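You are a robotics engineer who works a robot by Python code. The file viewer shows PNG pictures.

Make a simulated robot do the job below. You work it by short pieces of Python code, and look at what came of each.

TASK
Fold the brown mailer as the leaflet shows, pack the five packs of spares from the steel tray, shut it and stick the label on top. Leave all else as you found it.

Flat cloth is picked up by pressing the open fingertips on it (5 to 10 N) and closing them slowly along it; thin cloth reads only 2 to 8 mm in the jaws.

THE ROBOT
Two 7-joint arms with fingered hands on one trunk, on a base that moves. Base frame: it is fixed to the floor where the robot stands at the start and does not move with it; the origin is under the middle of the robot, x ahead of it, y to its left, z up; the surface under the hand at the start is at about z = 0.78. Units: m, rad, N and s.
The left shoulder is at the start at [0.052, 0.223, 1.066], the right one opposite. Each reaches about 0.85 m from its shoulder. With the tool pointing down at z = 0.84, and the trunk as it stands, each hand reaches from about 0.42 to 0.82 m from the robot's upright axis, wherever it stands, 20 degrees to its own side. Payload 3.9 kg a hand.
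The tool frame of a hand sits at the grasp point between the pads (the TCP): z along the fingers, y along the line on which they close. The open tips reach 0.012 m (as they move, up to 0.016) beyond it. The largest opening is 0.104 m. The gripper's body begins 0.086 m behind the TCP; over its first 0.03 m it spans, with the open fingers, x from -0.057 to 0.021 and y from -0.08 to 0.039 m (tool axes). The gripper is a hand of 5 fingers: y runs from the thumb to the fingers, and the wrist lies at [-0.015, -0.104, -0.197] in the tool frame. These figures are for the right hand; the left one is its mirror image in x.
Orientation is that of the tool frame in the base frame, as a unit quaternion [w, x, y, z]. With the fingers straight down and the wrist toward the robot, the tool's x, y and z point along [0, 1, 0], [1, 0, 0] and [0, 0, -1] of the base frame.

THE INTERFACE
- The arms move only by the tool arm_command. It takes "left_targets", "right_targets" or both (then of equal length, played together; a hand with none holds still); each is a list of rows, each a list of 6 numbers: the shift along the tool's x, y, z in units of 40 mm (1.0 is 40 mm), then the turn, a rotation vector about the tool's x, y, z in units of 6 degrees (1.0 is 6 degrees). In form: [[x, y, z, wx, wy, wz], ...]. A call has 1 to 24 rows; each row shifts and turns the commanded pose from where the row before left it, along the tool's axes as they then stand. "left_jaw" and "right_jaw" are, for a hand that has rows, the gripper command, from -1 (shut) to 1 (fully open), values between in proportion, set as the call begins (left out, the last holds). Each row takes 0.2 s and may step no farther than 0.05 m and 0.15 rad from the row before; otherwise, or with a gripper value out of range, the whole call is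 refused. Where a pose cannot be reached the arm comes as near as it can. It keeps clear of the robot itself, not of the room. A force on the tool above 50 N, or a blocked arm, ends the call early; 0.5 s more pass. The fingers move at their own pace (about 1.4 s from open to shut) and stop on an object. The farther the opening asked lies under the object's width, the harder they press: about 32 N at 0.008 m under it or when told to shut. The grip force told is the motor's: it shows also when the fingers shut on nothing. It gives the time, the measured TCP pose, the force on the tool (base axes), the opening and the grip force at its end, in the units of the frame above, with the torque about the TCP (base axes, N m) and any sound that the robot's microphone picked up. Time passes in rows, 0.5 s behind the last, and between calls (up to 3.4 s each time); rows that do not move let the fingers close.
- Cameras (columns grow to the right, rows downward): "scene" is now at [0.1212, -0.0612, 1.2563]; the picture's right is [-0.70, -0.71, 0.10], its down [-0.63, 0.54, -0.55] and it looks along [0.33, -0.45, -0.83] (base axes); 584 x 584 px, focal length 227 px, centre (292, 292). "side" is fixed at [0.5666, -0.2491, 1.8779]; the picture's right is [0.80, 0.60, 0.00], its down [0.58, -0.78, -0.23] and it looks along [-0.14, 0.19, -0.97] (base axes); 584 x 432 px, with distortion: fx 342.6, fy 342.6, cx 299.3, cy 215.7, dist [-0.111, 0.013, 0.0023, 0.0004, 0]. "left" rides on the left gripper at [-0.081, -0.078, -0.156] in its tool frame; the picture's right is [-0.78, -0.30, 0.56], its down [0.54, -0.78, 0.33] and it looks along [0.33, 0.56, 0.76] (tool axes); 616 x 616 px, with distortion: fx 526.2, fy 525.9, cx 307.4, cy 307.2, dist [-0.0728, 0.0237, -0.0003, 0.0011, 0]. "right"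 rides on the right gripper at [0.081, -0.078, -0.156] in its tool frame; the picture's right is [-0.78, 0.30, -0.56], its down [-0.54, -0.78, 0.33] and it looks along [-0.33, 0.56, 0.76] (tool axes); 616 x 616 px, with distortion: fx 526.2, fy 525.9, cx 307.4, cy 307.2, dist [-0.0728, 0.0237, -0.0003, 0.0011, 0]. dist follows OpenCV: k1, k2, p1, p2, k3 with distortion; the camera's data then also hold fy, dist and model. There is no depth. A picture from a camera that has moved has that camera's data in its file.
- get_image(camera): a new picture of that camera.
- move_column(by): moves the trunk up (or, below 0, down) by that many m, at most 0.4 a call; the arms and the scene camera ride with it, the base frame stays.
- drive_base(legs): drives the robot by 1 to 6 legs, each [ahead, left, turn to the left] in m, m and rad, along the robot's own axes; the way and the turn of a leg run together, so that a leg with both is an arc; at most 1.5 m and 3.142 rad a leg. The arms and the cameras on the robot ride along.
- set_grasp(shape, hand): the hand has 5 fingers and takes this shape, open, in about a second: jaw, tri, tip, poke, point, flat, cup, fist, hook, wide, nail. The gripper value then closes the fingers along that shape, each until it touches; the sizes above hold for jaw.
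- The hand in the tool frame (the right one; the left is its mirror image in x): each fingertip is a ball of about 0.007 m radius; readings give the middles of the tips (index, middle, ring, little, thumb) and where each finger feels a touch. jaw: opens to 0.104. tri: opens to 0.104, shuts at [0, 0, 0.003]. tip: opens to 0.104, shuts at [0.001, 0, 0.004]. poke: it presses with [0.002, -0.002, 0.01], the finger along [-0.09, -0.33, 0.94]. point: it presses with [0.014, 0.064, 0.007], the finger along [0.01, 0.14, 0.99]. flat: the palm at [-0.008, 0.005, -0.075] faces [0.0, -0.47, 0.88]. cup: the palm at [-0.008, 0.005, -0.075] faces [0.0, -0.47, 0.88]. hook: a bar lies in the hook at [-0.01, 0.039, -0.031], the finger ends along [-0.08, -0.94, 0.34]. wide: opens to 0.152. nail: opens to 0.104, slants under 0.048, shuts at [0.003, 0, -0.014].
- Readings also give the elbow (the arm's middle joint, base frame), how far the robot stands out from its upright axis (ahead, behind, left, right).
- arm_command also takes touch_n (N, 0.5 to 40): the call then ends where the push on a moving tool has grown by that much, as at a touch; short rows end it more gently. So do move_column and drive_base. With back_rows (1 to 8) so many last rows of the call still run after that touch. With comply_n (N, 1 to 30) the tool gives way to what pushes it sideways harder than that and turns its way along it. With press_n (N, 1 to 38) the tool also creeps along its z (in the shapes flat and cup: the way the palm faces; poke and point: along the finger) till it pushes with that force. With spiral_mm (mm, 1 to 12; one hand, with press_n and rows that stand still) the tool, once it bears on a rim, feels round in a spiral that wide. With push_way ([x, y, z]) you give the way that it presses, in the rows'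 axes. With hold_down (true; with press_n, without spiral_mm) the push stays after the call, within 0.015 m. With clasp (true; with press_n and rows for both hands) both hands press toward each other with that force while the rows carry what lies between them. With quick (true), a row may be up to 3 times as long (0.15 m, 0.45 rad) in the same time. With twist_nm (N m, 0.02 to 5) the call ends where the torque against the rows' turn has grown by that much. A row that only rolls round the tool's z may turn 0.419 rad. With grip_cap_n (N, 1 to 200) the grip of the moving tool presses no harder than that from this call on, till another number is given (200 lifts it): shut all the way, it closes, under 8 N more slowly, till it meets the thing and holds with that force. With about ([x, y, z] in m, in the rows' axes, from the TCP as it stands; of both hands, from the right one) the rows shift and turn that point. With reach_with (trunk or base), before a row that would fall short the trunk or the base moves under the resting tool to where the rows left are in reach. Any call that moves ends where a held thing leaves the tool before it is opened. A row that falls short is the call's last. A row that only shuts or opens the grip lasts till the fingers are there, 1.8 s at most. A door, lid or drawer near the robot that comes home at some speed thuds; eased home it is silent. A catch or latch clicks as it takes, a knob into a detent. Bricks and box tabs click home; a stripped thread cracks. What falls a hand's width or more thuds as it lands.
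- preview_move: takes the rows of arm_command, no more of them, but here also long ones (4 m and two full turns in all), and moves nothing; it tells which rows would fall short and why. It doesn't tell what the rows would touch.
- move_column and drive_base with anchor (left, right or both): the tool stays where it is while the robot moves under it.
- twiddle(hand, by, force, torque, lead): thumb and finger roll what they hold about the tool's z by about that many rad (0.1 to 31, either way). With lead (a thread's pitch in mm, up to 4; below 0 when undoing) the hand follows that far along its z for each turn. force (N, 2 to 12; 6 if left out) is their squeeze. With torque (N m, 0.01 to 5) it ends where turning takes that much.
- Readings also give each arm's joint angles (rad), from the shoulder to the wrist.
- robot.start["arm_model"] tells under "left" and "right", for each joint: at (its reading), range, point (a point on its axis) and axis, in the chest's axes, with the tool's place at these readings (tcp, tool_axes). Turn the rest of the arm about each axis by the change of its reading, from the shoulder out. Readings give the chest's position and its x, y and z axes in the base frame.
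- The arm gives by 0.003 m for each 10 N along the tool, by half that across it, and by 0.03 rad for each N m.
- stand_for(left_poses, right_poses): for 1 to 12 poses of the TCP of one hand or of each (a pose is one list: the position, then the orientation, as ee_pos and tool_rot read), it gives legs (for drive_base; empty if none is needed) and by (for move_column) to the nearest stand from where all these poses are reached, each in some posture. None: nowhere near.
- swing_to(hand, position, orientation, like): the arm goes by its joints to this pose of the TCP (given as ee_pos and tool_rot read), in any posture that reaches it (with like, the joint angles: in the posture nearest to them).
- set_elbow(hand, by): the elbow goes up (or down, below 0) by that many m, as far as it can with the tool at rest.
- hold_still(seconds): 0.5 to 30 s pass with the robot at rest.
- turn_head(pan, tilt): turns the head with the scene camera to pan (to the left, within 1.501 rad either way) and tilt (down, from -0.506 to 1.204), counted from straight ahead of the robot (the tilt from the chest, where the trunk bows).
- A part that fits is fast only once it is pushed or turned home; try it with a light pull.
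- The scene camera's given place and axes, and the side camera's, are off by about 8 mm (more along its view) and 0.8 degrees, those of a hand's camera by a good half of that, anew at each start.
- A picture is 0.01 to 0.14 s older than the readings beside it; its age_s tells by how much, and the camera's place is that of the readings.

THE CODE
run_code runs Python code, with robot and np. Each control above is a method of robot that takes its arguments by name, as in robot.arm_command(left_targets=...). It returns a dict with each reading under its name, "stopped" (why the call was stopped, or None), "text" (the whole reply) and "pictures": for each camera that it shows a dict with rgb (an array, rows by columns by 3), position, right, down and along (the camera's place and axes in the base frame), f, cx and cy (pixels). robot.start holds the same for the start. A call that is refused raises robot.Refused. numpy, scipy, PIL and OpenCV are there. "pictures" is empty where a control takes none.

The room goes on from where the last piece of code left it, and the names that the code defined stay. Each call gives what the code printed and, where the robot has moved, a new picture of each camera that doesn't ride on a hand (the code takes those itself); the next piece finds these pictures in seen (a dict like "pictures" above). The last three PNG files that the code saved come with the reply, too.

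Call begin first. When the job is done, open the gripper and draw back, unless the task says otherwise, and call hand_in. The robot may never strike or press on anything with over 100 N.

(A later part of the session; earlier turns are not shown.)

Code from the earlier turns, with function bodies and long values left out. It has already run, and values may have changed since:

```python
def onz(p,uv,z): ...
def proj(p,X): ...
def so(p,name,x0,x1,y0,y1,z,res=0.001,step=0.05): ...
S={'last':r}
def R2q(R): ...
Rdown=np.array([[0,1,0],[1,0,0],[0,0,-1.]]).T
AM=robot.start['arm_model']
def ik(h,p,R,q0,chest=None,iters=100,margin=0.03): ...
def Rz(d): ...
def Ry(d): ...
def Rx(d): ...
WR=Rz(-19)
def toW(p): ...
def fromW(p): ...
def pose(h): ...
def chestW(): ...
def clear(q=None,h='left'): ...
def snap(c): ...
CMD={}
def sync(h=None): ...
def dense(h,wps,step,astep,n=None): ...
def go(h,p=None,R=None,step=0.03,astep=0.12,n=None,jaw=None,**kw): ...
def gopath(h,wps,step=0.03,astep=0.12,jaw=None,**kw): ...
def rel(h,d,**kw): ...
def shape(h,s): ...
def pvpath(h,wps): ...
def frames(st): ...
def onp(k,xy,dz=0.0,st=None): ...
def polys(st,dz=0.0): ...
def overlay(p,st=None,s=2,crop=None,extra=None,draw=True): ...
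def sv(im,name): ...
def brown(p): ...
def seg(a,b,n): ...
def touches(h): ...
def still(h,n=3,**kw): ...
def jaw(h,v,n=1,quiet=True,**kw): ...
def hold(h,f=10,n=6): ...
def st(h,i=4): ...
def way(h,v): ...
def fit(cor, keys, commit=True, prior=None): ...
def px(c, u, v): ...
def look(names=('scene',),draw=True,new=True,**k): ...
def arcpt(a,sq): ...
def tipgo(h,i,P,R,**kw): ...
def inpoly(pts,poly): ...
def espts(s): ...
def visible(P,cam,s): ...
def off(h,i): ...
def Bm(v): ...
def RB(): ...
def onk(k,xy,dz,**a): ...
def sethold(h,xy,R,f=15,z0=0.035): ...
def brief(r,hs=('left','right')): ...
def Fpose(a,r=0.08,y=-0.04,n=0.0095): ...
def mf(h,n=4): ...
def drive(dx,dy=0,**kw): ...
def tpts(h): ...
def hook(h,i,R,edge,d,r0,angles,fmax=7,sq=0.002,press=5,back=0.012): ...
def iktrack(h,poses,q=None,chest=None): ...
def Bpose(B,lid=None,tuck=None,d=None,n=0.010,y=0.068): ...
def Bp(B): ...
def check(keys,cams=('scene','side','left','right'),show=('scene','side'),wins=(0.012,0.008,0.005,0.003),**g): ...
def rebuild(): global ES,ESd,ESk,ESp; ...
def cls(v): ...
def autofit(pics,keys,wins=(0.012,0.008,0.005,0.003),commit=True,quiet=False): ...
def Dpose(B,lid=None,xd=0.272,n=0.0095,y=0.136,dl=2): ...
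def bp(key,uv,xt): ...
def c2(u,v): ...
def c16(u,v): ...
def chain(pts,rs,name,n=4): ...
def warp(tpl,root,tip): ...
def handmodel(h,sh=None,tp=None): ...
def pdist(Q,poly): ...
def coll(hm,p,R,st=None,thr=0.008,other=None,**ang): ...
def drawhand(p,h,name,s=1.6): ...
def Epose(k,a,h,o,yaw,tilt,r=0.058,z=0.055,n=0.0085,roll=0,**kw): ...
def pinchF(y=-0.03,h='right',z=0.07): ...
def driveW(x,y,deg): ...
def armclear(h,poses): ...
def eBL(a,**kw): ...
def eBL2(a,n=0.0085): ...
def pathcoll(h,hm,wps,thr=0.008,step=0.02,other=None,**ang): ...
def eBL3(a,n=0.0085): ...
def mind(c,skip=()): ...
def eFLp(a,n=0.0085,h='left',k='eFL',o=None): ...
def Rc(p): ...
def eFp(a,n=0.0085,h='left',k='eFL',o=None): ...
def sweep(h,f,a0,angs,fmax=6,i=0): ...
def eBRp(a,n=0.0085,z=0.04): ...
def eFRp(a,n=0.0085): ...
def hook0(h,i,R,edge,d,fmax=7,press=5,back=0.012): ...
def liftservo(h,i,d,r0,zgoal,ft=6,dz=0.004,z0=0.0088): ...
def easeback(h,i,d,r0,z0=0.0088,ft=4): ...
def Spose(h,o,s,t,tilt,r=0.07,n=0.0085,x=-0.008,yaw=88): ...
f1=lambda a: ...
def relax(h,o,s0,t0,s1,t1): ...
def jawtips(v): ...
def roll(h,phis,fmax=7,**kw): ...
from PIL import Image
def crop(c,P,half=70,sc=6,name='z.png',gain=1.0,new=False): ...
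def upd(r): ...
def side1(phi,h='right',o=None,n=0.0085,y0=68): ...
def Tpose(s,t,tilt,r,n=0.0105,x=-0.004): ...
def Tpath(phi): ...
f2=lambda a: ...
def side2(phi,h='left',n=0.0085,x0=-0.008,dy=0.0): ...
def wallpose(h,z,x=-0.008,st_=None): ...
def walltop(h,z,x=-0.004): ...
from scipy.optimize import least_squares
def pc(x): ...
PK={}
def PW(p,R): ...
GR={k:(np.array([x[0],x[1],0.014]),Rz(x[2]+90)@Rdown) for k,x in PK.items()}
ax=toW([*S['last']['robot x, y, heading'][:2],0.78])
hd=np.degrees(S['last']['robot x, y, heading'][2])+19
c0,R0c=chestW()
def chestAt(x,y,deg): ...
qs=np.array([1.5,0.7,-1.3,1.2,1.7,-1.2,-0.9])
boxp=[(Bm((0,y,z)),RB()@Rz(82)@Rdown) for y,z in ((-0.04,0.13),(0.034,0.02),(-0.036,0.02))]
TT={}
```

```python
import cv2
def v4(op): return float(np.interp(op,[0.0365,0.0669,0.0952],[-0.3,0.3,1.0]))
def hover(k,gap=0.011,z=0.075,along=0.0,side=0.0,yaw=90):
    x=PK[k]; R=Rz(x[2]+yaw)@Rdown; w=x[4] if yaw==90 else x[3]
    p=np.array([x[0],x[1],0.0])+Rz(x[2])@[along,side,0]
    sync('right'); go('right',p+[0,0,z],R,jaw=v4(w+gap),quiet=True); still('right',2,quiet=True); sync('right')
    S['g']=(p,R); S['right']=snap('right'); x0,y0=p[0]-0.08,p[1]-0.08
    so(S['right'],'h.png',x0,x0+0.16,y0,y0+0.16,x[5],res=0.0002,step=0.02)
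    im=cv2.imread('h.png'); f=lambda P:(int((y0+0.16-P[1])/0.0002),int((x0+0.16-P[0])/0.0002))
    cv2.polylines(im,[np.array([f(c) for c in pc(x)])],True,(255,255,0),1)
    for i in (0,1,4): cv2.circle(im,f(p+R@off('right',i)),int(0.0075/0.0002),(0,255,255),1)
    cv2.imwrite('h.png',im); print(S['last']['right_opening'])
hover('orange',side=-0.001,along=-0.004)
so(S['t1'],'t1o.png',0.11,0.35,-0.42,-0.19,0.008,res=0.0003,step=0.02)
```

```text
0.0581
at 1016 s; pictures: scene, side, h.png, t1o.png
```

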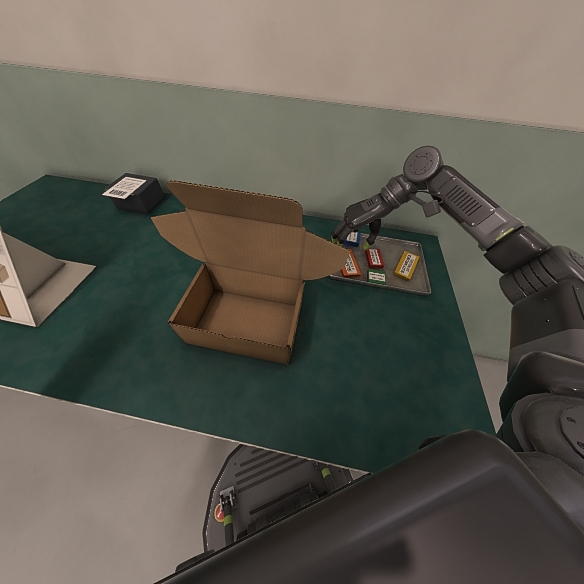

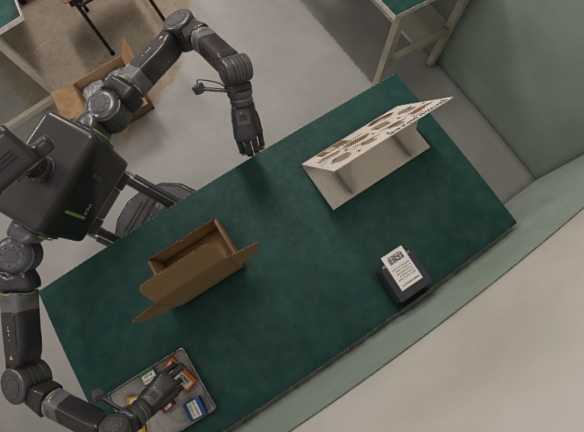

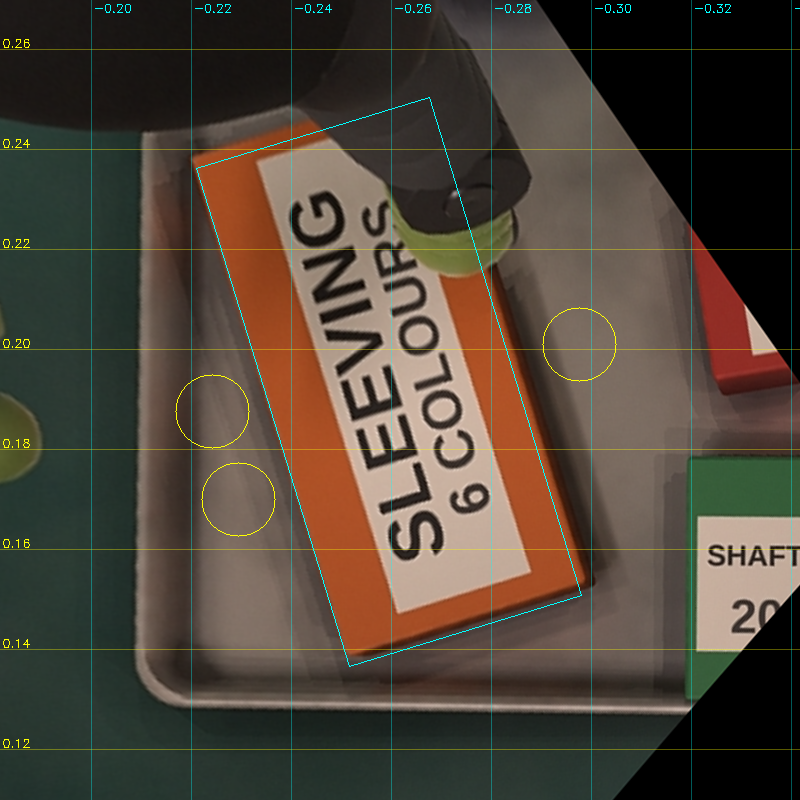

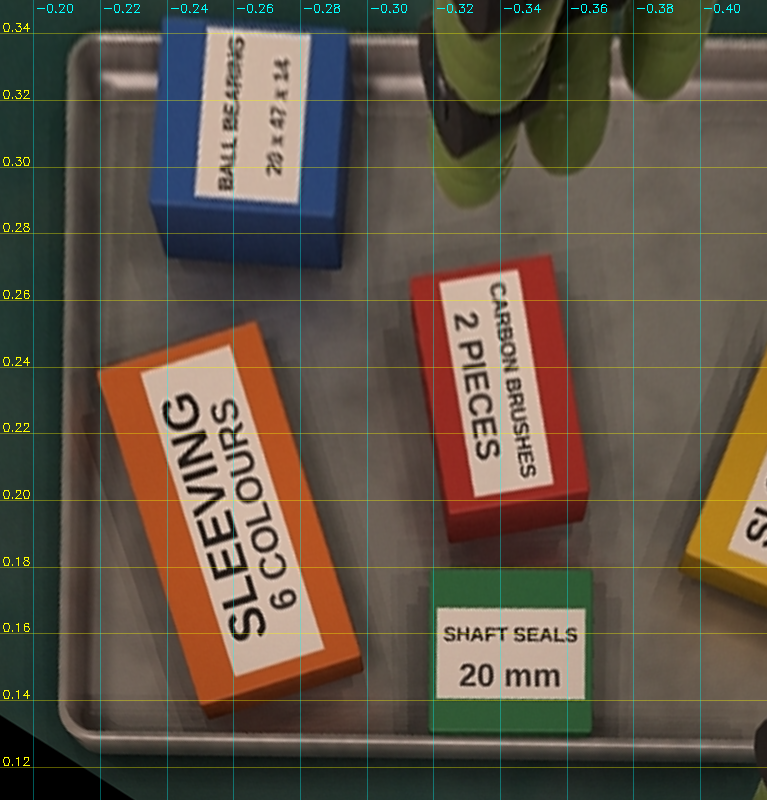

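```python
def pick(k,along=0.0,side=0.0,cap=8,yaw=90):
    x=PK[k]; R=Rz(x[2]+yaw)@Rdown; p=np.array([x[0],x[1],0.0])+Rz(x[2])@[along,side,0]
    go('right',p+[0,0,0.036],R,quiet=True); sync('right'); go('right',p+[0,0,0.034],R,quiet=True)
    go('right',p+[0,0,0.006],R,step=0.002,touch_n=1.5,quiet=True); st('right',0)
    z=pose('right')[0][2]
    if z>0.0175: print('too high',z); return False
    rel('right',(0,0,0.0008),quiet=True)
    still('right',8,jr=-1,grip_cap_n=cap,quiet=True); st('right',0); print('opening',S['last']['right_opening'],S['last']['right_finger_force'])
    sync('right'); S['zg']=pose('right')[0][2]
    rel('right',(0,0,0.03),step=0.006,quiet=True); still('right',5,quiet=True); st('right',0); print('opening',S['last']['right_opening'],'mean F',S['last']['right_mean force'])
    return True
ok=pick('orange',along=-0.005,side=-0.002)
S['right']=snap('right'); Image.fromarray(S['right']['rgb']).resize((924,924),Image.BICUBIC).save('r.png')
```

```text
t=1020.9 STOP:stopped in row 13 (right hand): the force on the tool changed by as much as was asked; the | right p=[ 0.1876 -0.2634  0.0158] F=[-0.2  0.2  1.1] op=0.0582 g=0.0 el=[-0.01 -0.54  0.21]
right tcp [ 0.1876 -0.2634  0.0158] tip [ 0.1676 -0.2312  0.0117] F [-0.2  0.2  1.1] None | other F [ 0.2  0.4 -0.1]
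right tcp [ 0.1881 -0.2643  0.0177] tip [ 0.1718 -0.2394  0.0135] F [-1.   0.5  0. ] right_touch: [[0.0089, 0.0246, 0.0038], [-0.0089, 0.024, 0.0045], -, -, [-0.0001, -0.026, 0.0034]] | other F [-0.2 -0.3  0.3]
opening 0.0438 7.9
right tcp [ 0.189  -0.2627  0.0461] tip [ 0.1726 -0.2379  0.0419] F [-0.  -0.5 -0.3] right_touch: [[0.0091, 0.0239, 0.0042], [-0.0094, 0.0237, 0.003], -, -, [-0.0009, -0.026, 0.0037]] | other F [ 0.7 -0.4 -0.1]
opening 0.0434 mean F [0.12, 0.03, -0.36]
at 1026 s; pictures: scene, side, r.png
```

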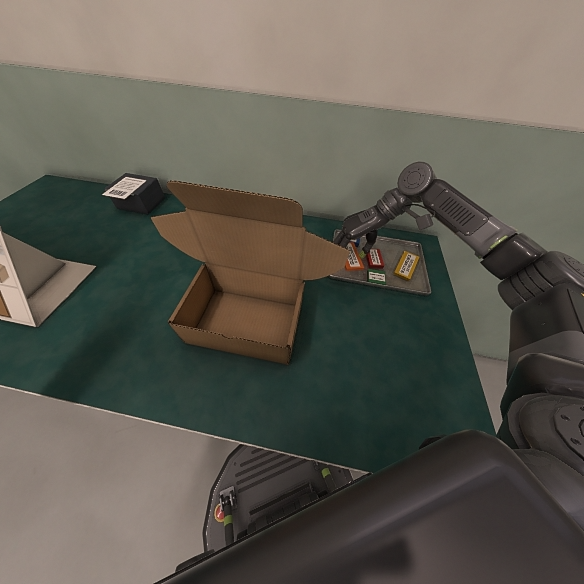

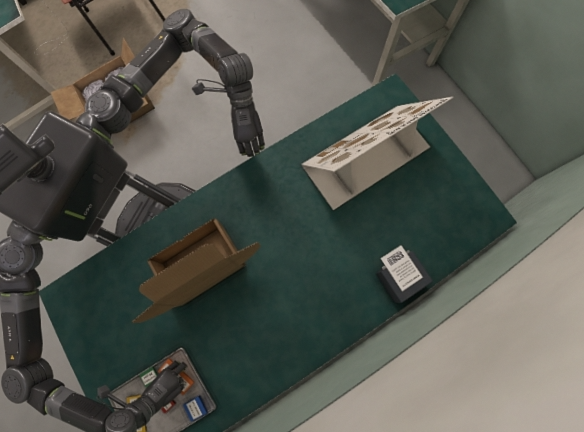

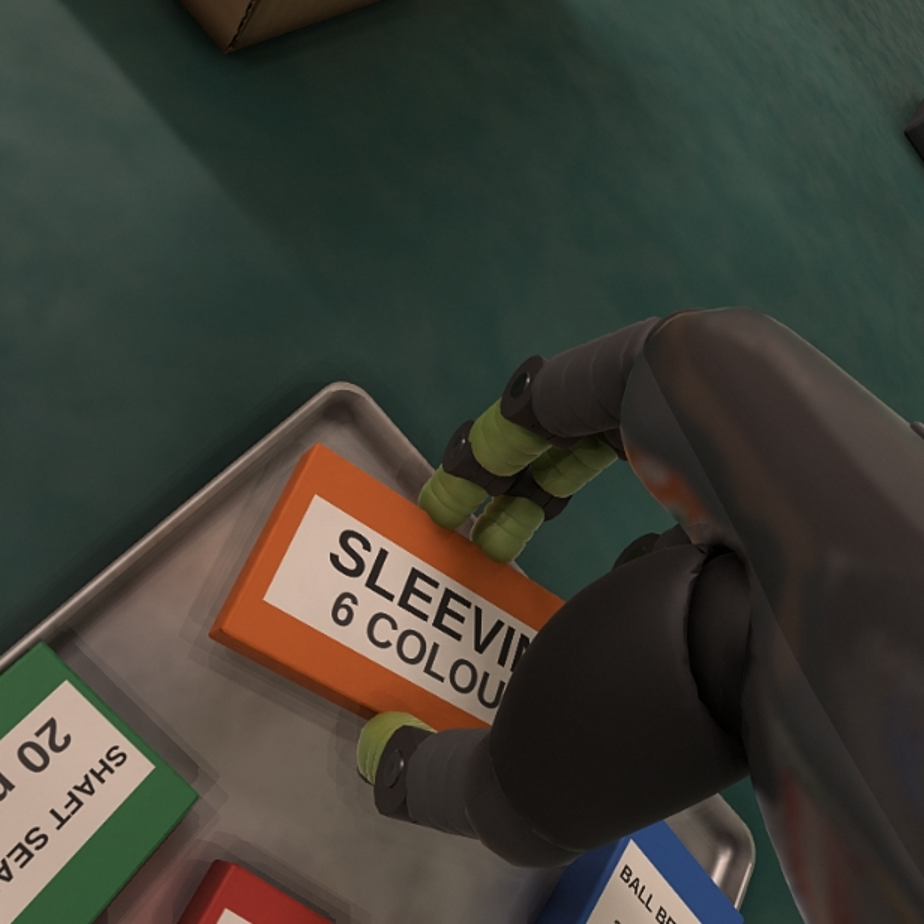

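```python
def packfit(k,pts,c='right'):
    # pts: list of (local xy, pixel)
    x=PK[k]; p,R=pose('right')
    def res(v):
        Q=Rz(v[3])@Ry(v[4])@Rx(v[5]); return np.concatenate([proj(S[c],v[:3]+Q@[*l,0])[0]-np.array(uv) for l,uv in pts])
    s=least_squares(res,[*p,x[2],0,0],x_scale=[.01,.01,.01,5,5,5]); print(s.x.round(4),np.abs(s.fun).max().round(1),'tcp',p); return s.x
x=PK['orange']; L_,W_=x[3]/2,x[4]/2
lab=onz(S['t1'],np.array([(192,592),(365,405),(430,460),(274,653)])/2-0.25,x[5]); labl=(lab-[x[0],x[1],x[5]])@Rz(x[2]); print(labl)
packfit('orange',[((-L_,W_),(316/1.5,443/1.5)),((-L_,-W_),(211/1.5,631/1.5)),(labl[0,:2],(316/1.5,495/1.5)),(labl[3,:2],(264/1.5,601/1.5))])
S['scene']=snap('scene'); crop('scene',pose('right')[0],half=30,sc=14,name='z1.png',gain=1.4)
```

```text
[[-0.0469  0.0118 -0.    ]
 [ 0.0471  0.0125 -0.    ]
 [ 0.0473 -0.0151 -0.    ]
 [-0.0462 -0.0155 -0.    ]]
[  0.1879  -0.27     0.0796  17.5468 -22.7051  -9.8306] 0.8 tcp [ 0.189  -0.2627  0.0461]
at 1026 s; pictures: z1.png
```

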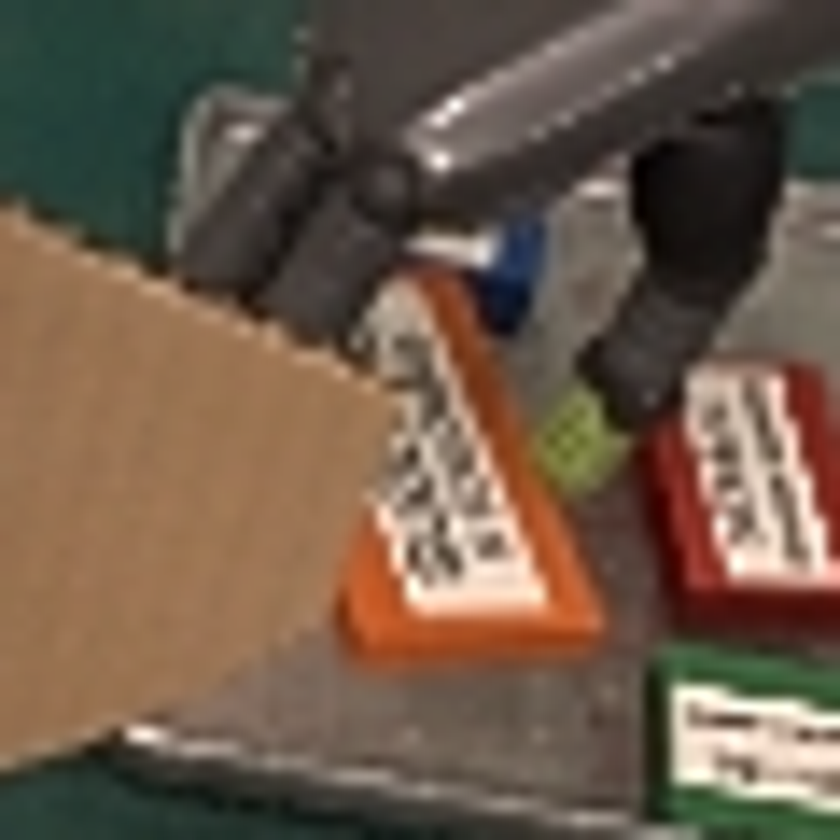

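```python
p,R=pose('right'); sync('right')
go('right',(p[0],p[1]-0.002,0.021),step=0.006,quiet=True)
go('right',(p[0],p[1]-0.002,0.012),step=0.0015,touch_n=2,quiet=True); st('right',0)
jaw('right',v4(0.054),5); st('right',0); sync('right')
rel('right',(0,0,-0.008),step=0.001,touch_n=2.5,quiet=True); st('right',0)
still('right',8,jr=-1,grip_cap_n=8,quiet=True); st('right',0); print('opening',S['last']['right_opening'])
sync('right'); S['zg']=pose('right')[0][2]
rel('right',(0,0,0.03),step=0.006,quiet=True); still('right',5,quiet=True); st('right',0); print('opening',S['last']['right_opening'],'mean F',S['last']['right_mean force'])
S['right']=snap('right'); Image.fromarray(S['right']['rgb']).resize((924,924),Image.BICUBIC).save('r.png')
```

```text
t=1029.2 STOP:stopped in row 5 (right hand): the force on the tool changed by as much as was asked; the  | right p=[ 0.1891 -0.265   0.0178] F=[0.3 0.5 0.5] op=0.0442 g=8.1 el=[-0.01 -0.55  0.21]
right tcp [ 0.1891 -0.265   0.0178] tip [ 0.1729 -0.2409  0.0143] F [0.3 0.5 0.5] right_touch: [[0.0089, 0.0231, 0.004], [-0.008, 0.0237, 0.0038], -, -, [-0.0004, -0.026, 0.0024]] | other F [-1.5 -0.1  0.3]
right tcp [ 0.1894 -0.2655  0.0169] tip [ 0.1714 -0.2357  0.0132] F [ 0.2  0.1 -0.1] None | other F [ 0.3 -0.5  0.4]
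t=1032.6 STOP:stopped in row 4 (right hand): the force on the tool changed by as much as was asked; the  | right p=[ 0.189  -0.2655  0.0163] F=[-0.3  0.8  2. ] op=0.0544 g=0.2 el=[-0.01 -0.55  0.2 ]
right tcp [ 0.189  -0.2655  0.0163] tip [ 0.171  -0.2357  0.0127] F [-0.3  0.8  2. ] right_touch: [-, [-0.0122, 0.0345, 0.0117], -, -, -] | other F [ 0.4  0.1 -0.3]
right tcp [ 0.1888 -0.2658  0.0163] tip [ 0.1717 -0.2405  0.0127] F [-0.1 -0.3  1.1] right_touch: [[0.0088, 0.0254, 0.0058], [-0.0091, 0.0242, 0.0048], -, -, [0.0002, -0.0252, 0.0022]] | other F [ 0.1  0.3 -0.3]
opening 0.0441
right tcp [ 0.1871 -0.2667  0.0469] tip [ 0.1711 -0.24    0.043 ] F [ 0.5  0.3 -0.6] right_touch: [[0.0078, 0.0237, 0.0041], [-0.0096, 0.0256, 0.0034], -, -, [0.0002, -0.0255, 0.0032]] | other F [-0.4 -0.3 -0.8]
opening 0.0441 mean F [-0.06, -0.26, -0.3]
at 1037 s; pictures: scene, side, r.png
```

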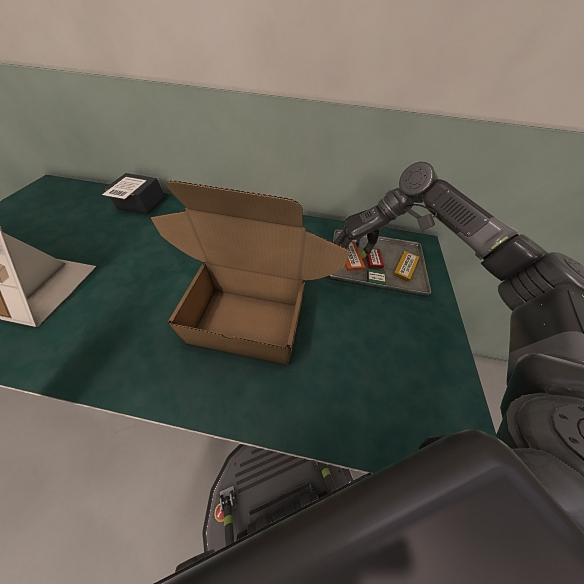

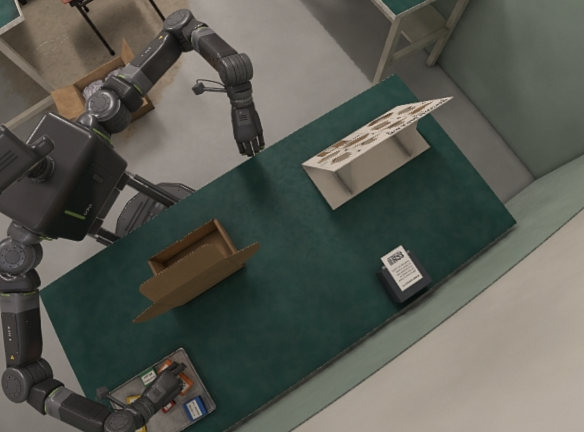

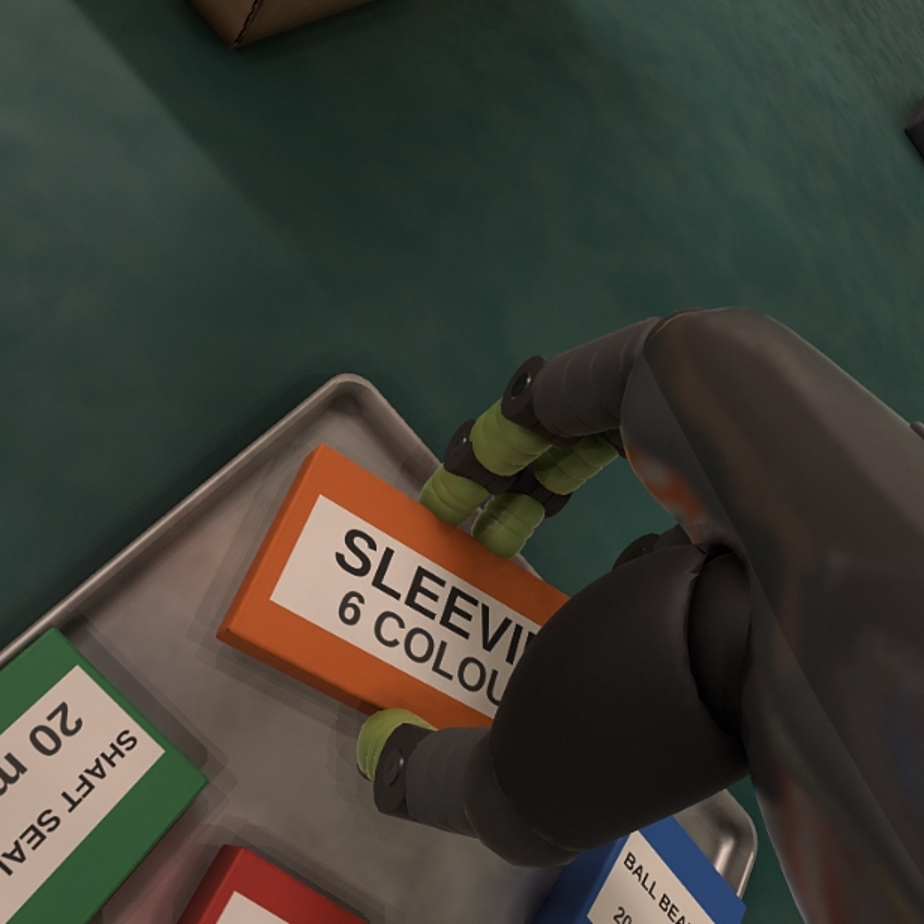

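```python
def withpack(k,along=0.0):
    N,C,Rr=handmodel('right'); x=PK[k]
    pts=[(-(a*x[3]/2-along),b*x[4]/2,z) for a in (-1,-0.5,0,0.5,1) for b in (-1,0,1) for z in (0.0,0.011)]
    return np.r_[N,['pack']*len(pts)],np.r_[C,np.array(pts)],np.r_[Rr,[0.001]*len(pts)]
def carrypath(xb,yb,zb,yaw=84):
    Rb=RB()@Rz(yaw)@Rdown; p,R=CMD['right']
    return [((p[0],p[1],0.08),R),((0.1,-0.37,0.11),Rz(88)@Rdown),((-0.06,-0.35,0.13),Rb),(Bm((-0.02,-0.2,0.13)),Rb),(Bm((-0.012,-0.04,0.13)),Rb),(Bm((xb,-0.036,zb+0.04)),Rb),(Bm((xb,yb,zb+0.025)),Rb)]
sync('right'); hm=withpack('orange',-0.005)
w=carrypath(-0.002,0.034,0.015)
print(pathcoll('right',hm,w,0.015)); print([c for c in coll(hm,Bm((-0.002,0.034,0.015)),w[-1][1],thr=0.015) if c[0] not in('base','table')])
armclear('right',dense('right',w,0.08,0.5)); pvpath('right',w)
```

```text
{('tuck', 'wrist'): 7.5, ('tuck', 'wrist_tip'): 4.4, ('lid', 'wrist_tip'): 13.3, ('dR', 'wrist_tip'): 14.1}
[]
err mm, margin, leaflet [(np.float64(0.1), 0.53, 0), (np.float64(0.0), 0.69, 0), (np.float64(0.1), 0.63, 0), (np.float64(0.1), 0.41, 0), (np.float64(0.0), 0.21, 0), (np.float64(2.0), 0.03, 0), (np.float64(19.1), 0.03, 0), (np.float64(22.8), 0.03, 0), (np.float64(7.2), 0.03, 0), (np.float64(0.2), 0.1, 0), (np.float64(0.2), 0.23, 0), (np.float64(0.2), 0.26, 0), (np.float64(0.0), 0.46, 0)]
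right hand would fall short: row 7, 8, 9, 10 (row 7: joint 4 at its end (1 is at the shoulder); short by 0.042 m and 0.0 rad; another posture of the arm reaches the last pose; with reach_with the robot looks for a place from which the rows are in reach)
at 1037 s; pictures: scene, side
```

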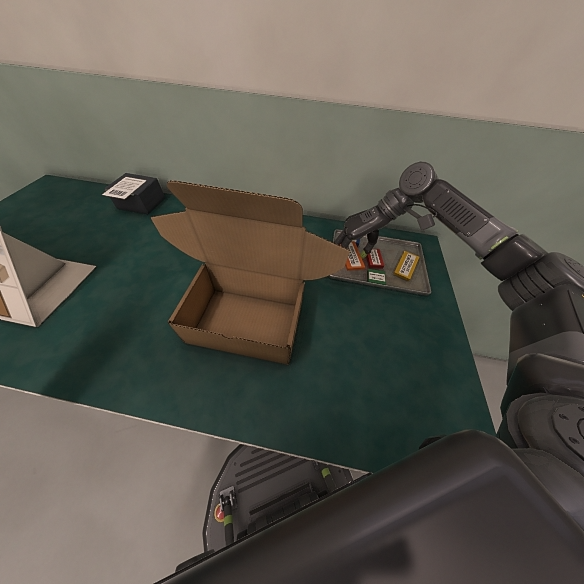

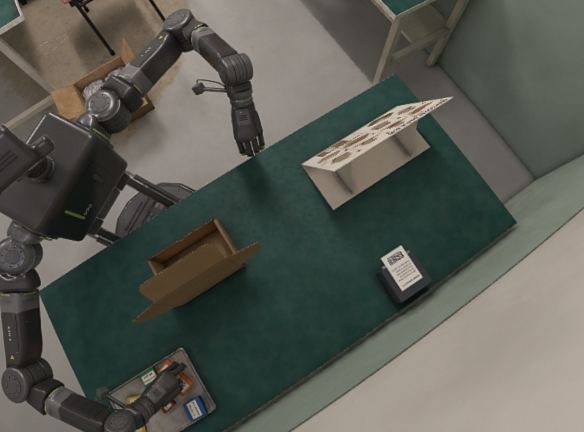

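```python
def toBoxStand():
    sync('right'); p,R=CMD['right']
    gopath('right',[((p[0],p[1],0.075),R),((0.1,-0.37,0.13),Rz(78)@Rdown)],step=0.02,quiet=True)
    driveW(-0.59,-0.21,30)
def boxpath(xb,yb,zb,yaw=84,xe=-0.014):
    Ra=RB()@Rz(76)@Rdown; Rb=RB()@Rz(yaw)@Rdown
    return [(Bm((-0.022,-0.22,0.132)),Ra),(Bm((xe,-0.042,0.132)),Ra),(Bm((xe,-0.038,0.09)),Ra),(Bm((xb,min(yb,-0.02),zb+0.035)),Rb),(Bm((xb,yb,zb+0.022)),Rb)]
toBoxStand(); st('right',0)
w=boxpath(0.0,0.034,0.015)
c=pathcoll('right',hm,w,0.015); print(c); armclear('right',dense('right',w,0.08,0.5))
if min(list(c.values())+[99])>6 and pvpath('right',w):
    gopath('right',w,step=0.02); st('right',0)
    look(['right','scene'],draw=False)
```

```text
**  heard: thud
[-0.3119, -0.3549, 0.196] stopped in leg 1: the held thing left the tool; the commanded pose is now the measured one
[-0.585  -0.2106  0.    ] 30.229972784564136
t=1042.0 STOP:stopped in leg 1: the held thing left the tool; the commanded pose is now the measured one | left p=[-0.3919  0.2886  0.1896] F=[-0.3  0.3  0.2] op=0.0354 g=0.1 el=[-0.77  0.31  0.29] | right p=[-0.0461 -0.3693  0.1279] F=[ 0.1 -0.2 -0.3] op=0.0001 g=1.7 el=[-0.28 -0.67  0.32]
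  >> heard: thud
right tcp [-0.0461 -0.3693  0.1279] tip [-0.0539 -0.3643  0.1249] F [ 0.1 -0.2 -0.3] None | other F [-0.3  0.3  0.2]
{('F', 'pack'): 12.3, ('tuck', 'wrist_tip'): 3.5, ('lid', 'wrist_tip'): 11.3, ('dR', 'wrist_tip'): 11.9, ('tuck', 'wrist'): 11.6}
err mm, margin, leaflet [(np.float64(0.1), 0.45, 0), (np.float64(0.1), 0.38, 0), (np.float64(0.2), 0.42, 0), (np.float64(0.2), 0.51, 0), (np.float64(0.2), 0.62, 0), (np.float64(0.0), 0.62, 0), (np.float64(0.0), 0.77, 0), (np.float64(0.2), 0.82, 0)]
at 1042 s; pictures: scene, side
```

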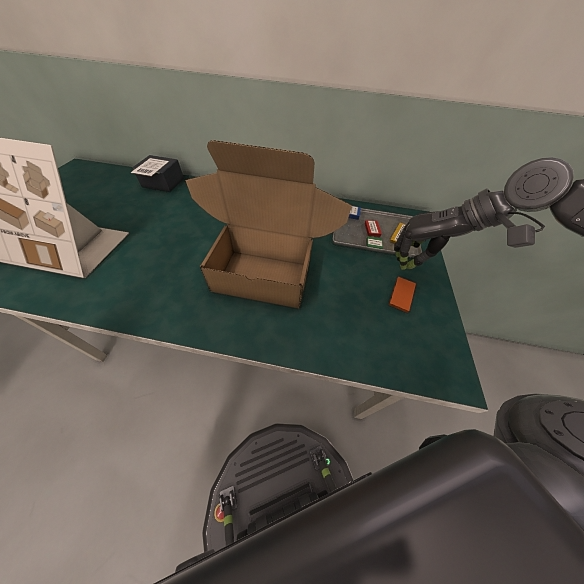

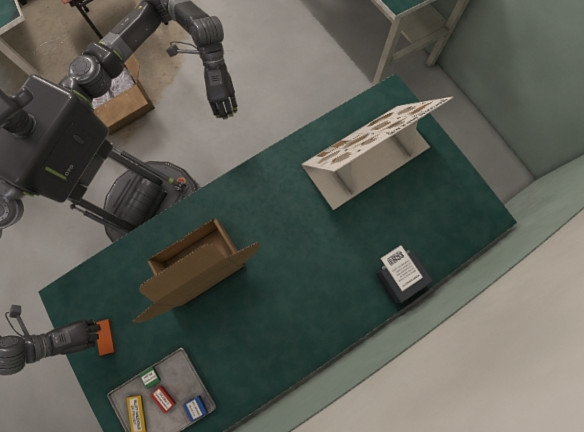

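```python
sync(); jaw('right',0.4,5)
go('right',(-0.02,-0.40,0.085),Rz(60)@Rdown,quiet=True); sync()
S['t3']=snap('right'); S['side']=snap('side')
Image.fromarray(S['t3']['rgb']).resize((1232,1232),Image.BICUBIC).save('t3.png')
so(S['side'],'ts.png',-0.12,0.12,-0.52,-0.28,0.01,res=0.0004,step=0.02)
```

```text
at 1045 s; pictures: scene, side, t3.png, ts.png
```

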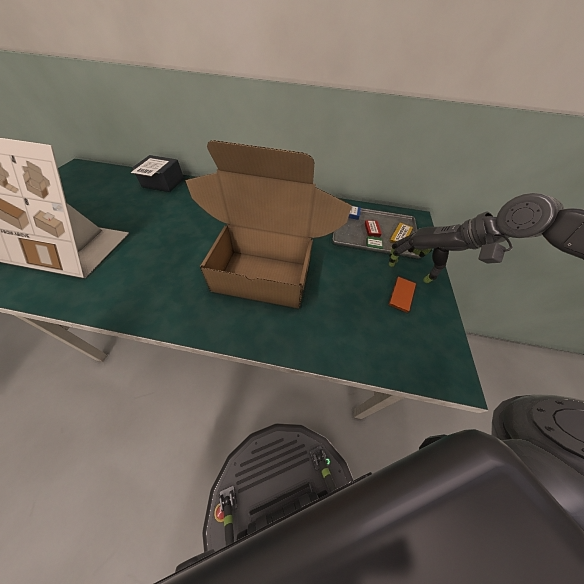

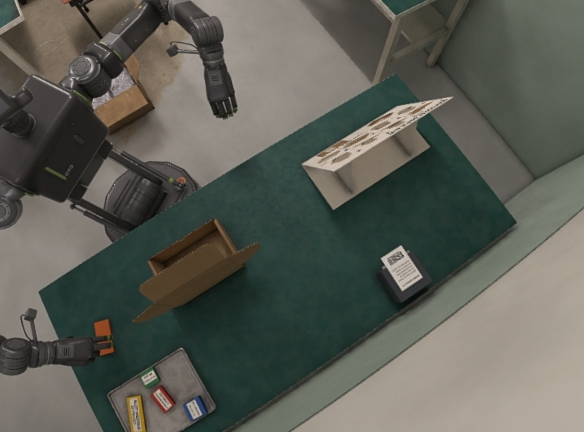

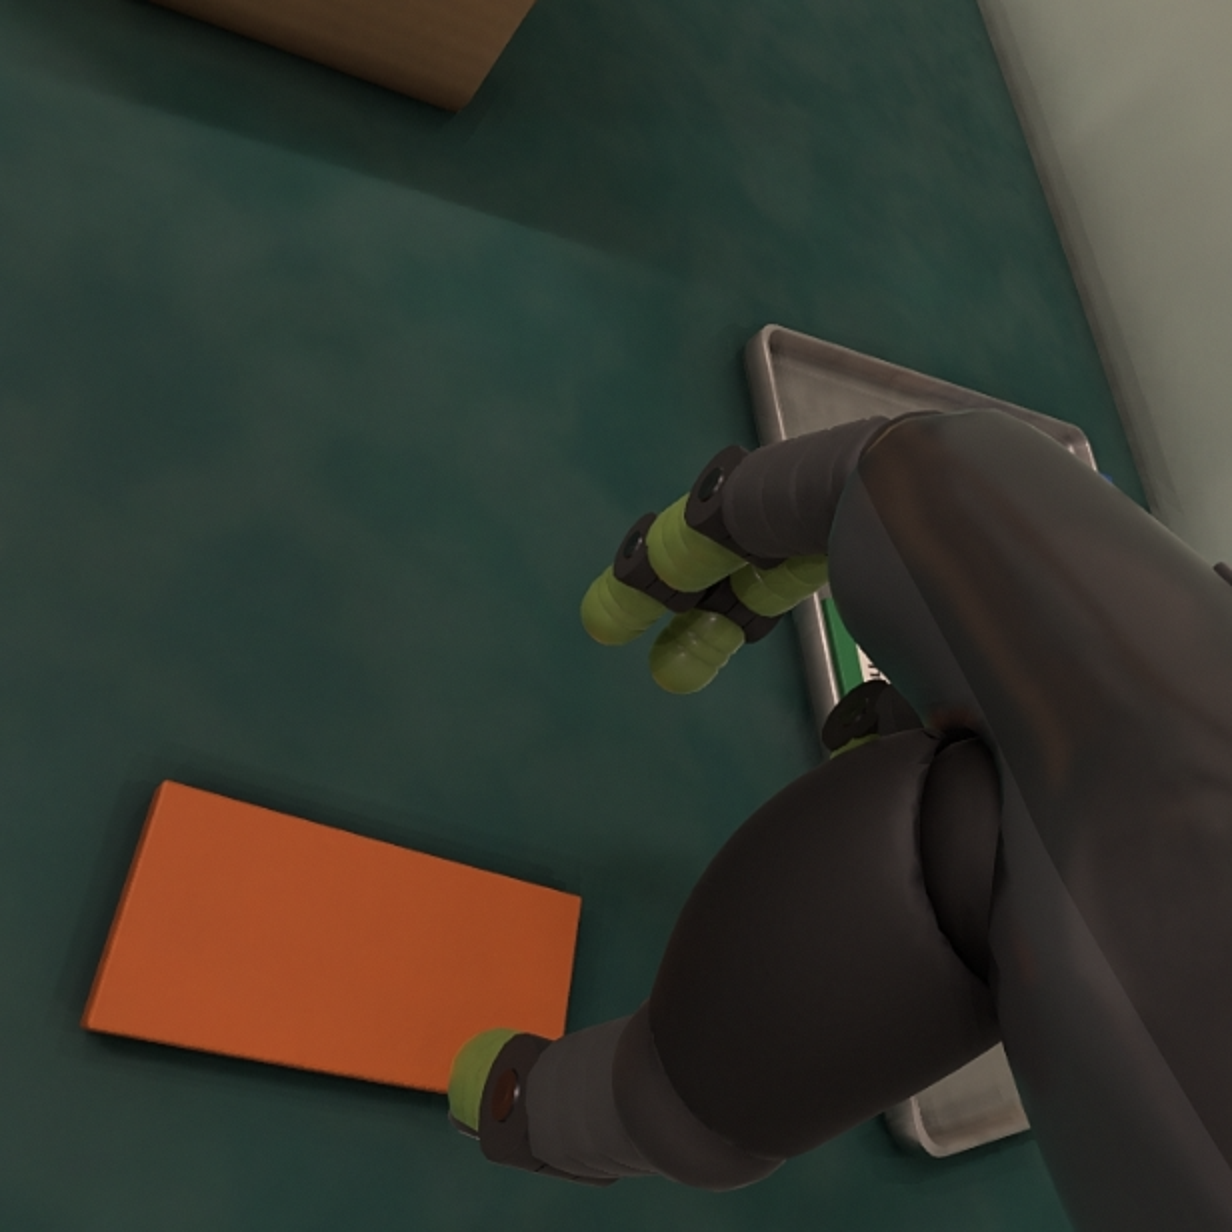

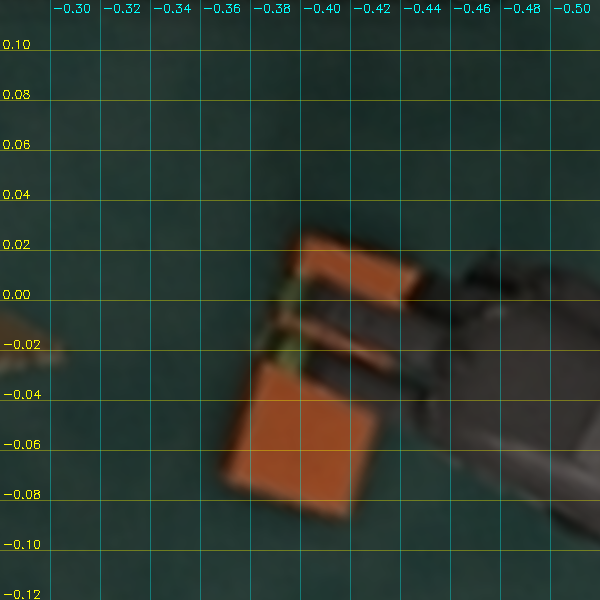

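```python
C=onz(S['t3'],np.array([(167,779),(581,897),(92,1026)])/2-0.25,0.009); print(C)
u=C[1]-C[0]; v=C[2]-C[0]; cen=C[0]+u/2+v/2; ang=np.degrees(np.arctan2(u[1],u[0])); print(cen,ang,np.linalg.norm(u),np.linalg.norm(v))
PK['orange']=np.array([cen[0],cen[1],ang,0.1045,0.049,0.009])
R=Rz(ang+90)@Rdown; jaw('right',-0.85,6)
zs=[]
for d_ in (0.0,0.062):
    P=cen+Rz(ang)@[0,d_,0]; sync('right'); go('right',(P[0],P[1],0.04),R,quiet=True); sync('right')
    go('right',(P[0],P[1],0.005),R,step=0.002,touch_n=2,quiet=True); still('right',5,press_n=3,quiet=True); zs.append(pose('right')[0][2]); st('right',0)
    rel('right',(0,0,0.025),quiet=True)
print(zs,zs[0]-zs[1])
```

```text
[[-0.0747 -0.3757  0.009 ]
 [ 0.024  -0.4067  0.009 ]
 [-0.0889 -0.4233  0.009 ]]
[-0.0325 -0.415   0.009 ] -17.4332353715033 0.10350549116650261 0.04968965458535416
t=1052.1 STOP:stopped in row 12 (right hand): the force on the tool changed by as much as was asked; the | right p=[-0.0339 -0.4162  0.0224] F=[-0.3  0.3  0.4] op=0.0083 g=0.0 el=[-0.29 -0.67  0.32]
right tcp [-0.036  -0.4173  0.0217] tip [-0.0416 -0.4039  0.0179] F [ 0.1 -0.1  3.3] right_touch: [[0.0062, 0.0121, 0.0126], -, -, -, [0.0033, -0.0158, 0.0127]] | other F [ 0.3  0.3 -1.3]
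t=1059.4 STOP:stopped in row 17 (right hand): the force on the tool changed by as much as was asked; the | right p=[-0.0138 -0.3536  0.0131] F=[0.4 0.  0.5] op=0.0089 g=0.0 el=[-0.25 -0.65  0.29]
right tcp [-0.0136 -0.3538  0.0129] tip [-0.0193 -0.3404  0.0092] F [ 0.  -0.3  4.7] right_touch: [-, -, -, -, [0.0035, -0.0157, 0.0115]] | other F [0.1 0.1 0.4]
[np.float64(0.02169999999999994), np.float64(0.012900000000000023)] 0.008799999999999919
at 1061 s; pictures: scene, side
```

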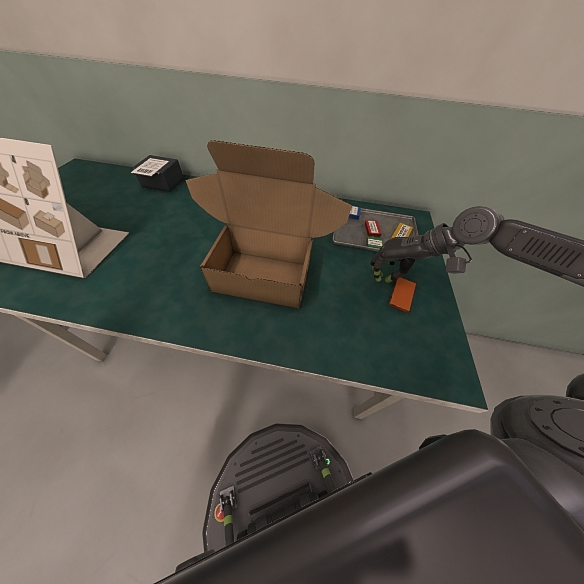

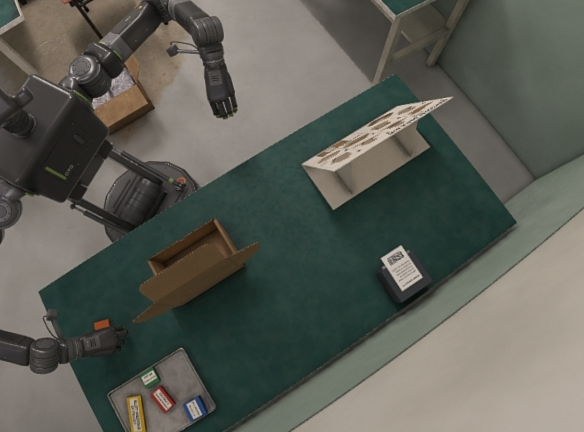

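```python
rel('right',(0,0,0.02),quiet=True); shape('right','nail'); sync('right')
NT={}
for v in (0.3,0.15,0.05,-0.05,-0.15,-0.3):
    jaw('right',v,5); NT[v]=np.array(S['last']['right_fingertips']); print(v,S['last']['right_opening'],NT[v][[0,4]].round(4).tolist())
jaw('right',0.15,5)
go('right',(cen[0],cen[1],0.03),R,quiet=True); sync('right')
go('right',(cen[0],cen[1],-0.006),R,step=0.002,touch_n=2,quiet=True); st('right',0)
still('right',4,press_n=3,quiet=True); st('right',0)
S['right']=snap('right'); Image.fromarray(S['right']['rgb']).resize((924,924),Image.BICUBIC).save('r.png')
```

```text
0.3 0.0686 [[-0.0005, 0.0406, 0.0008], [-0.0012, -0.0421, -0.0007]]
0.15 0.0597 [[0.0, 0.0371, -0.0061], [-0.0002, -0.0379, -0.0063]]
0.05 0.0545 [[0.0004, 0.0336, -0.0086], [-0.0002, -0.0351, -0.0105]]
-0.05 0.0497 [[0.0004, 0.0321, -0.0132], [0.0, -0.0322, -0.0128]]
-0.15 0.0444 [[0.0008, 0.0285, -0.0144], [0.0013, -0.0304, -0.0153]]
-0.3 0.0364 [[0.0024, 0.0249, -0.0143], [0.0023, -0.0258, -0.0153]]
t=1079.7 STOP:stopped in row 15 (right hand): the force on the tool changed by as much as was asked; the | right p=[-0.033  -0.4173  0.0046] F=[-1. -1. -1.] op=0.0598 g=0.2 el=[-0.28 -0.67  0.32]
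right tcp [-0.033  -0.4173  0.0046] tip [-0.0224 -0.3822  0.0091] F [-1. -1. -1.] None | other F [ 0.1 -1.5  0.3]
right tcp [-0.0343 -0.4155  0.004 ] tip [-0.0237 -0.3804  0.0086] F [-0.3 -0.   2.8] right_touch: [[0.003, 0.0367, 0.0024], -, -, -, -] | other F [-1.3  0.7 -0.6]
at 1081 s; pictures: scene, side, r.png
```

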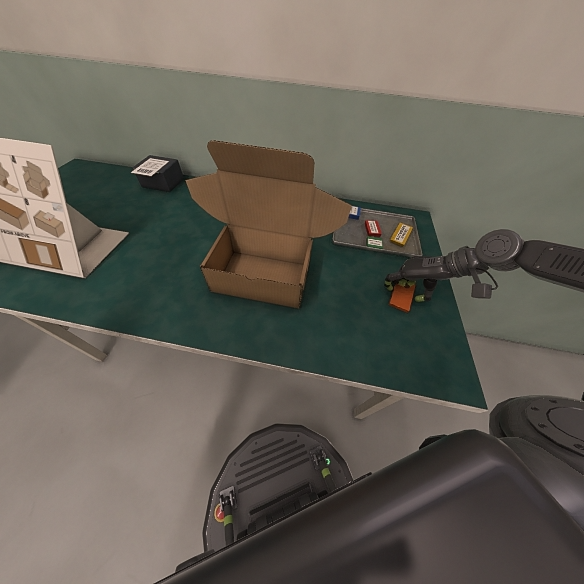

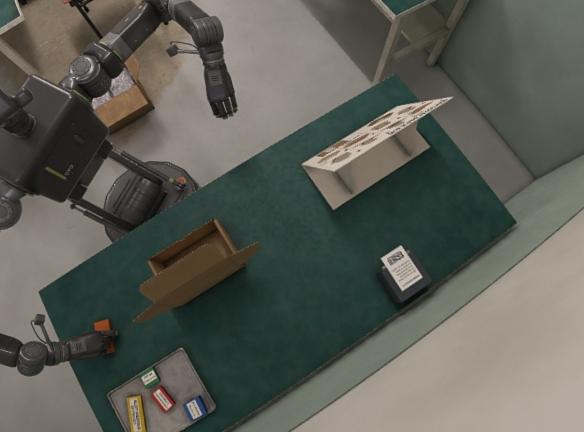

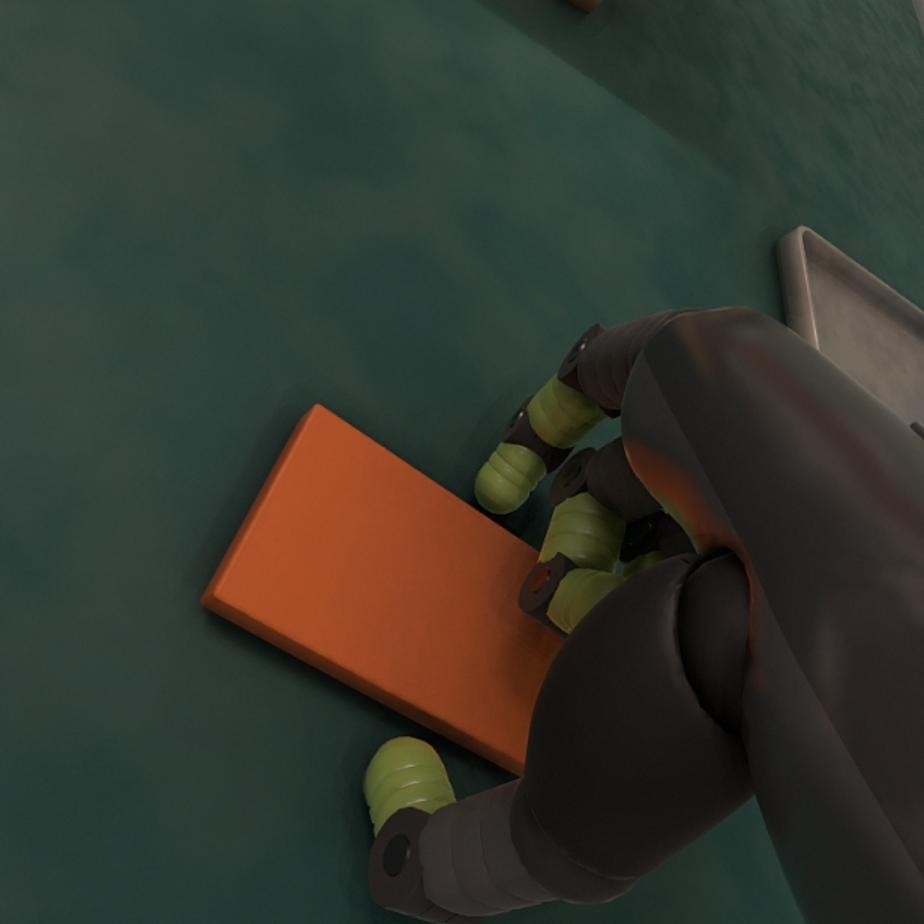

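```python
for v in (0.05,-0.03):
    jaw('right',v,4); still('right',6,press_n=3,quiet=True); st('right',0); print(S['last']['right_opening'],np.array(S['last']['right_fingertips'])[[0,4]].tolist())
still('right',6,jr=-1,grip_cap_n=5,press_n=3,quiet=True); st('right',0); print(S['last']['right_opening'],np.array(S['last']['right_fingertips'])[[0,4]].tolist())
still('right',6,press_n=4,quiet=True); st('right',0); print(S['last']['right_opening'],np.array(S['last']['right_fingertips'])[[0,4]].tolist())
S['right']=snap('right'); Image.fromarray(S['right']['rgb']).resize((924,924),Image.BICUBIC).save('r.png')
```

```text
t=1083.6 STOP:stopped in row 5 (right hand): the held thing left the tool; the commanded pose is now the | right p=[-0.0325 -0.4147 -0.0011] F=[-0.6 -1.3  0.9] op=0.0544 g=0.0 el=[-0.28 -0.67  0.32]
right tcp [-0.0325 -0.4147 -0.0011] tip [-0.0224 -0.3812  0.0078] F [-0.6 -1.3  0.9] right_touch: [[0.0035, 0.034, -0.0007], -, -, -, -] | other F [0.2 0.1 0.6]
0.0544 [[0.0002, 0.035, -0.009], [0.0001, -0.0348, -0.0092]]
right tcp [-0.0319 -0.4146 -0.0016] tip [-0.0242 -0.3859  0.0085] F [-0.1 -0.3  3.8] right_touch: [[0.002, 0.0264, -0.0079], -, -, -, [0.0007, -0.0253, -0.0112]] | other F [ 0.  -0.4 -0.5]
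0.053 [[0.0011, 0.0297, -0.0102], [0.0008, -0.0308, -0.0107]]
right tcp [-0.0335 -0.4155 -0.0028] tip [-0.0253 -0.3871  0.0083] F [-0.   0.3  0.3] right_touch: [[0.0009, 0.0258, -0.0101], -, -, -, [0.0009, -0.0258, -0.0134]] | other F [0.6 0.2 0.4]
0.0511 [[0.0005, 0.0295, -0.0112], [0.0013, -0.0309, -0.0128]]
right tcp [-0.0325 -0.4149 -0.0047] tip [-0.025  -0.386   0.0075] F [0.2 0.1 4.6] right_touch: [[0.0023, 0.0263, -0.0074], -, -, -, [0.0014, -0.0252, -0.0133]] | other F [ 0.4  0.4 -0.1]
0.0504 [[0.0014, 0.0298, -0.0122], [0.0013, -0.0309, -0.0128]]
at 1089 s; pictures: scene, side, r.png
```

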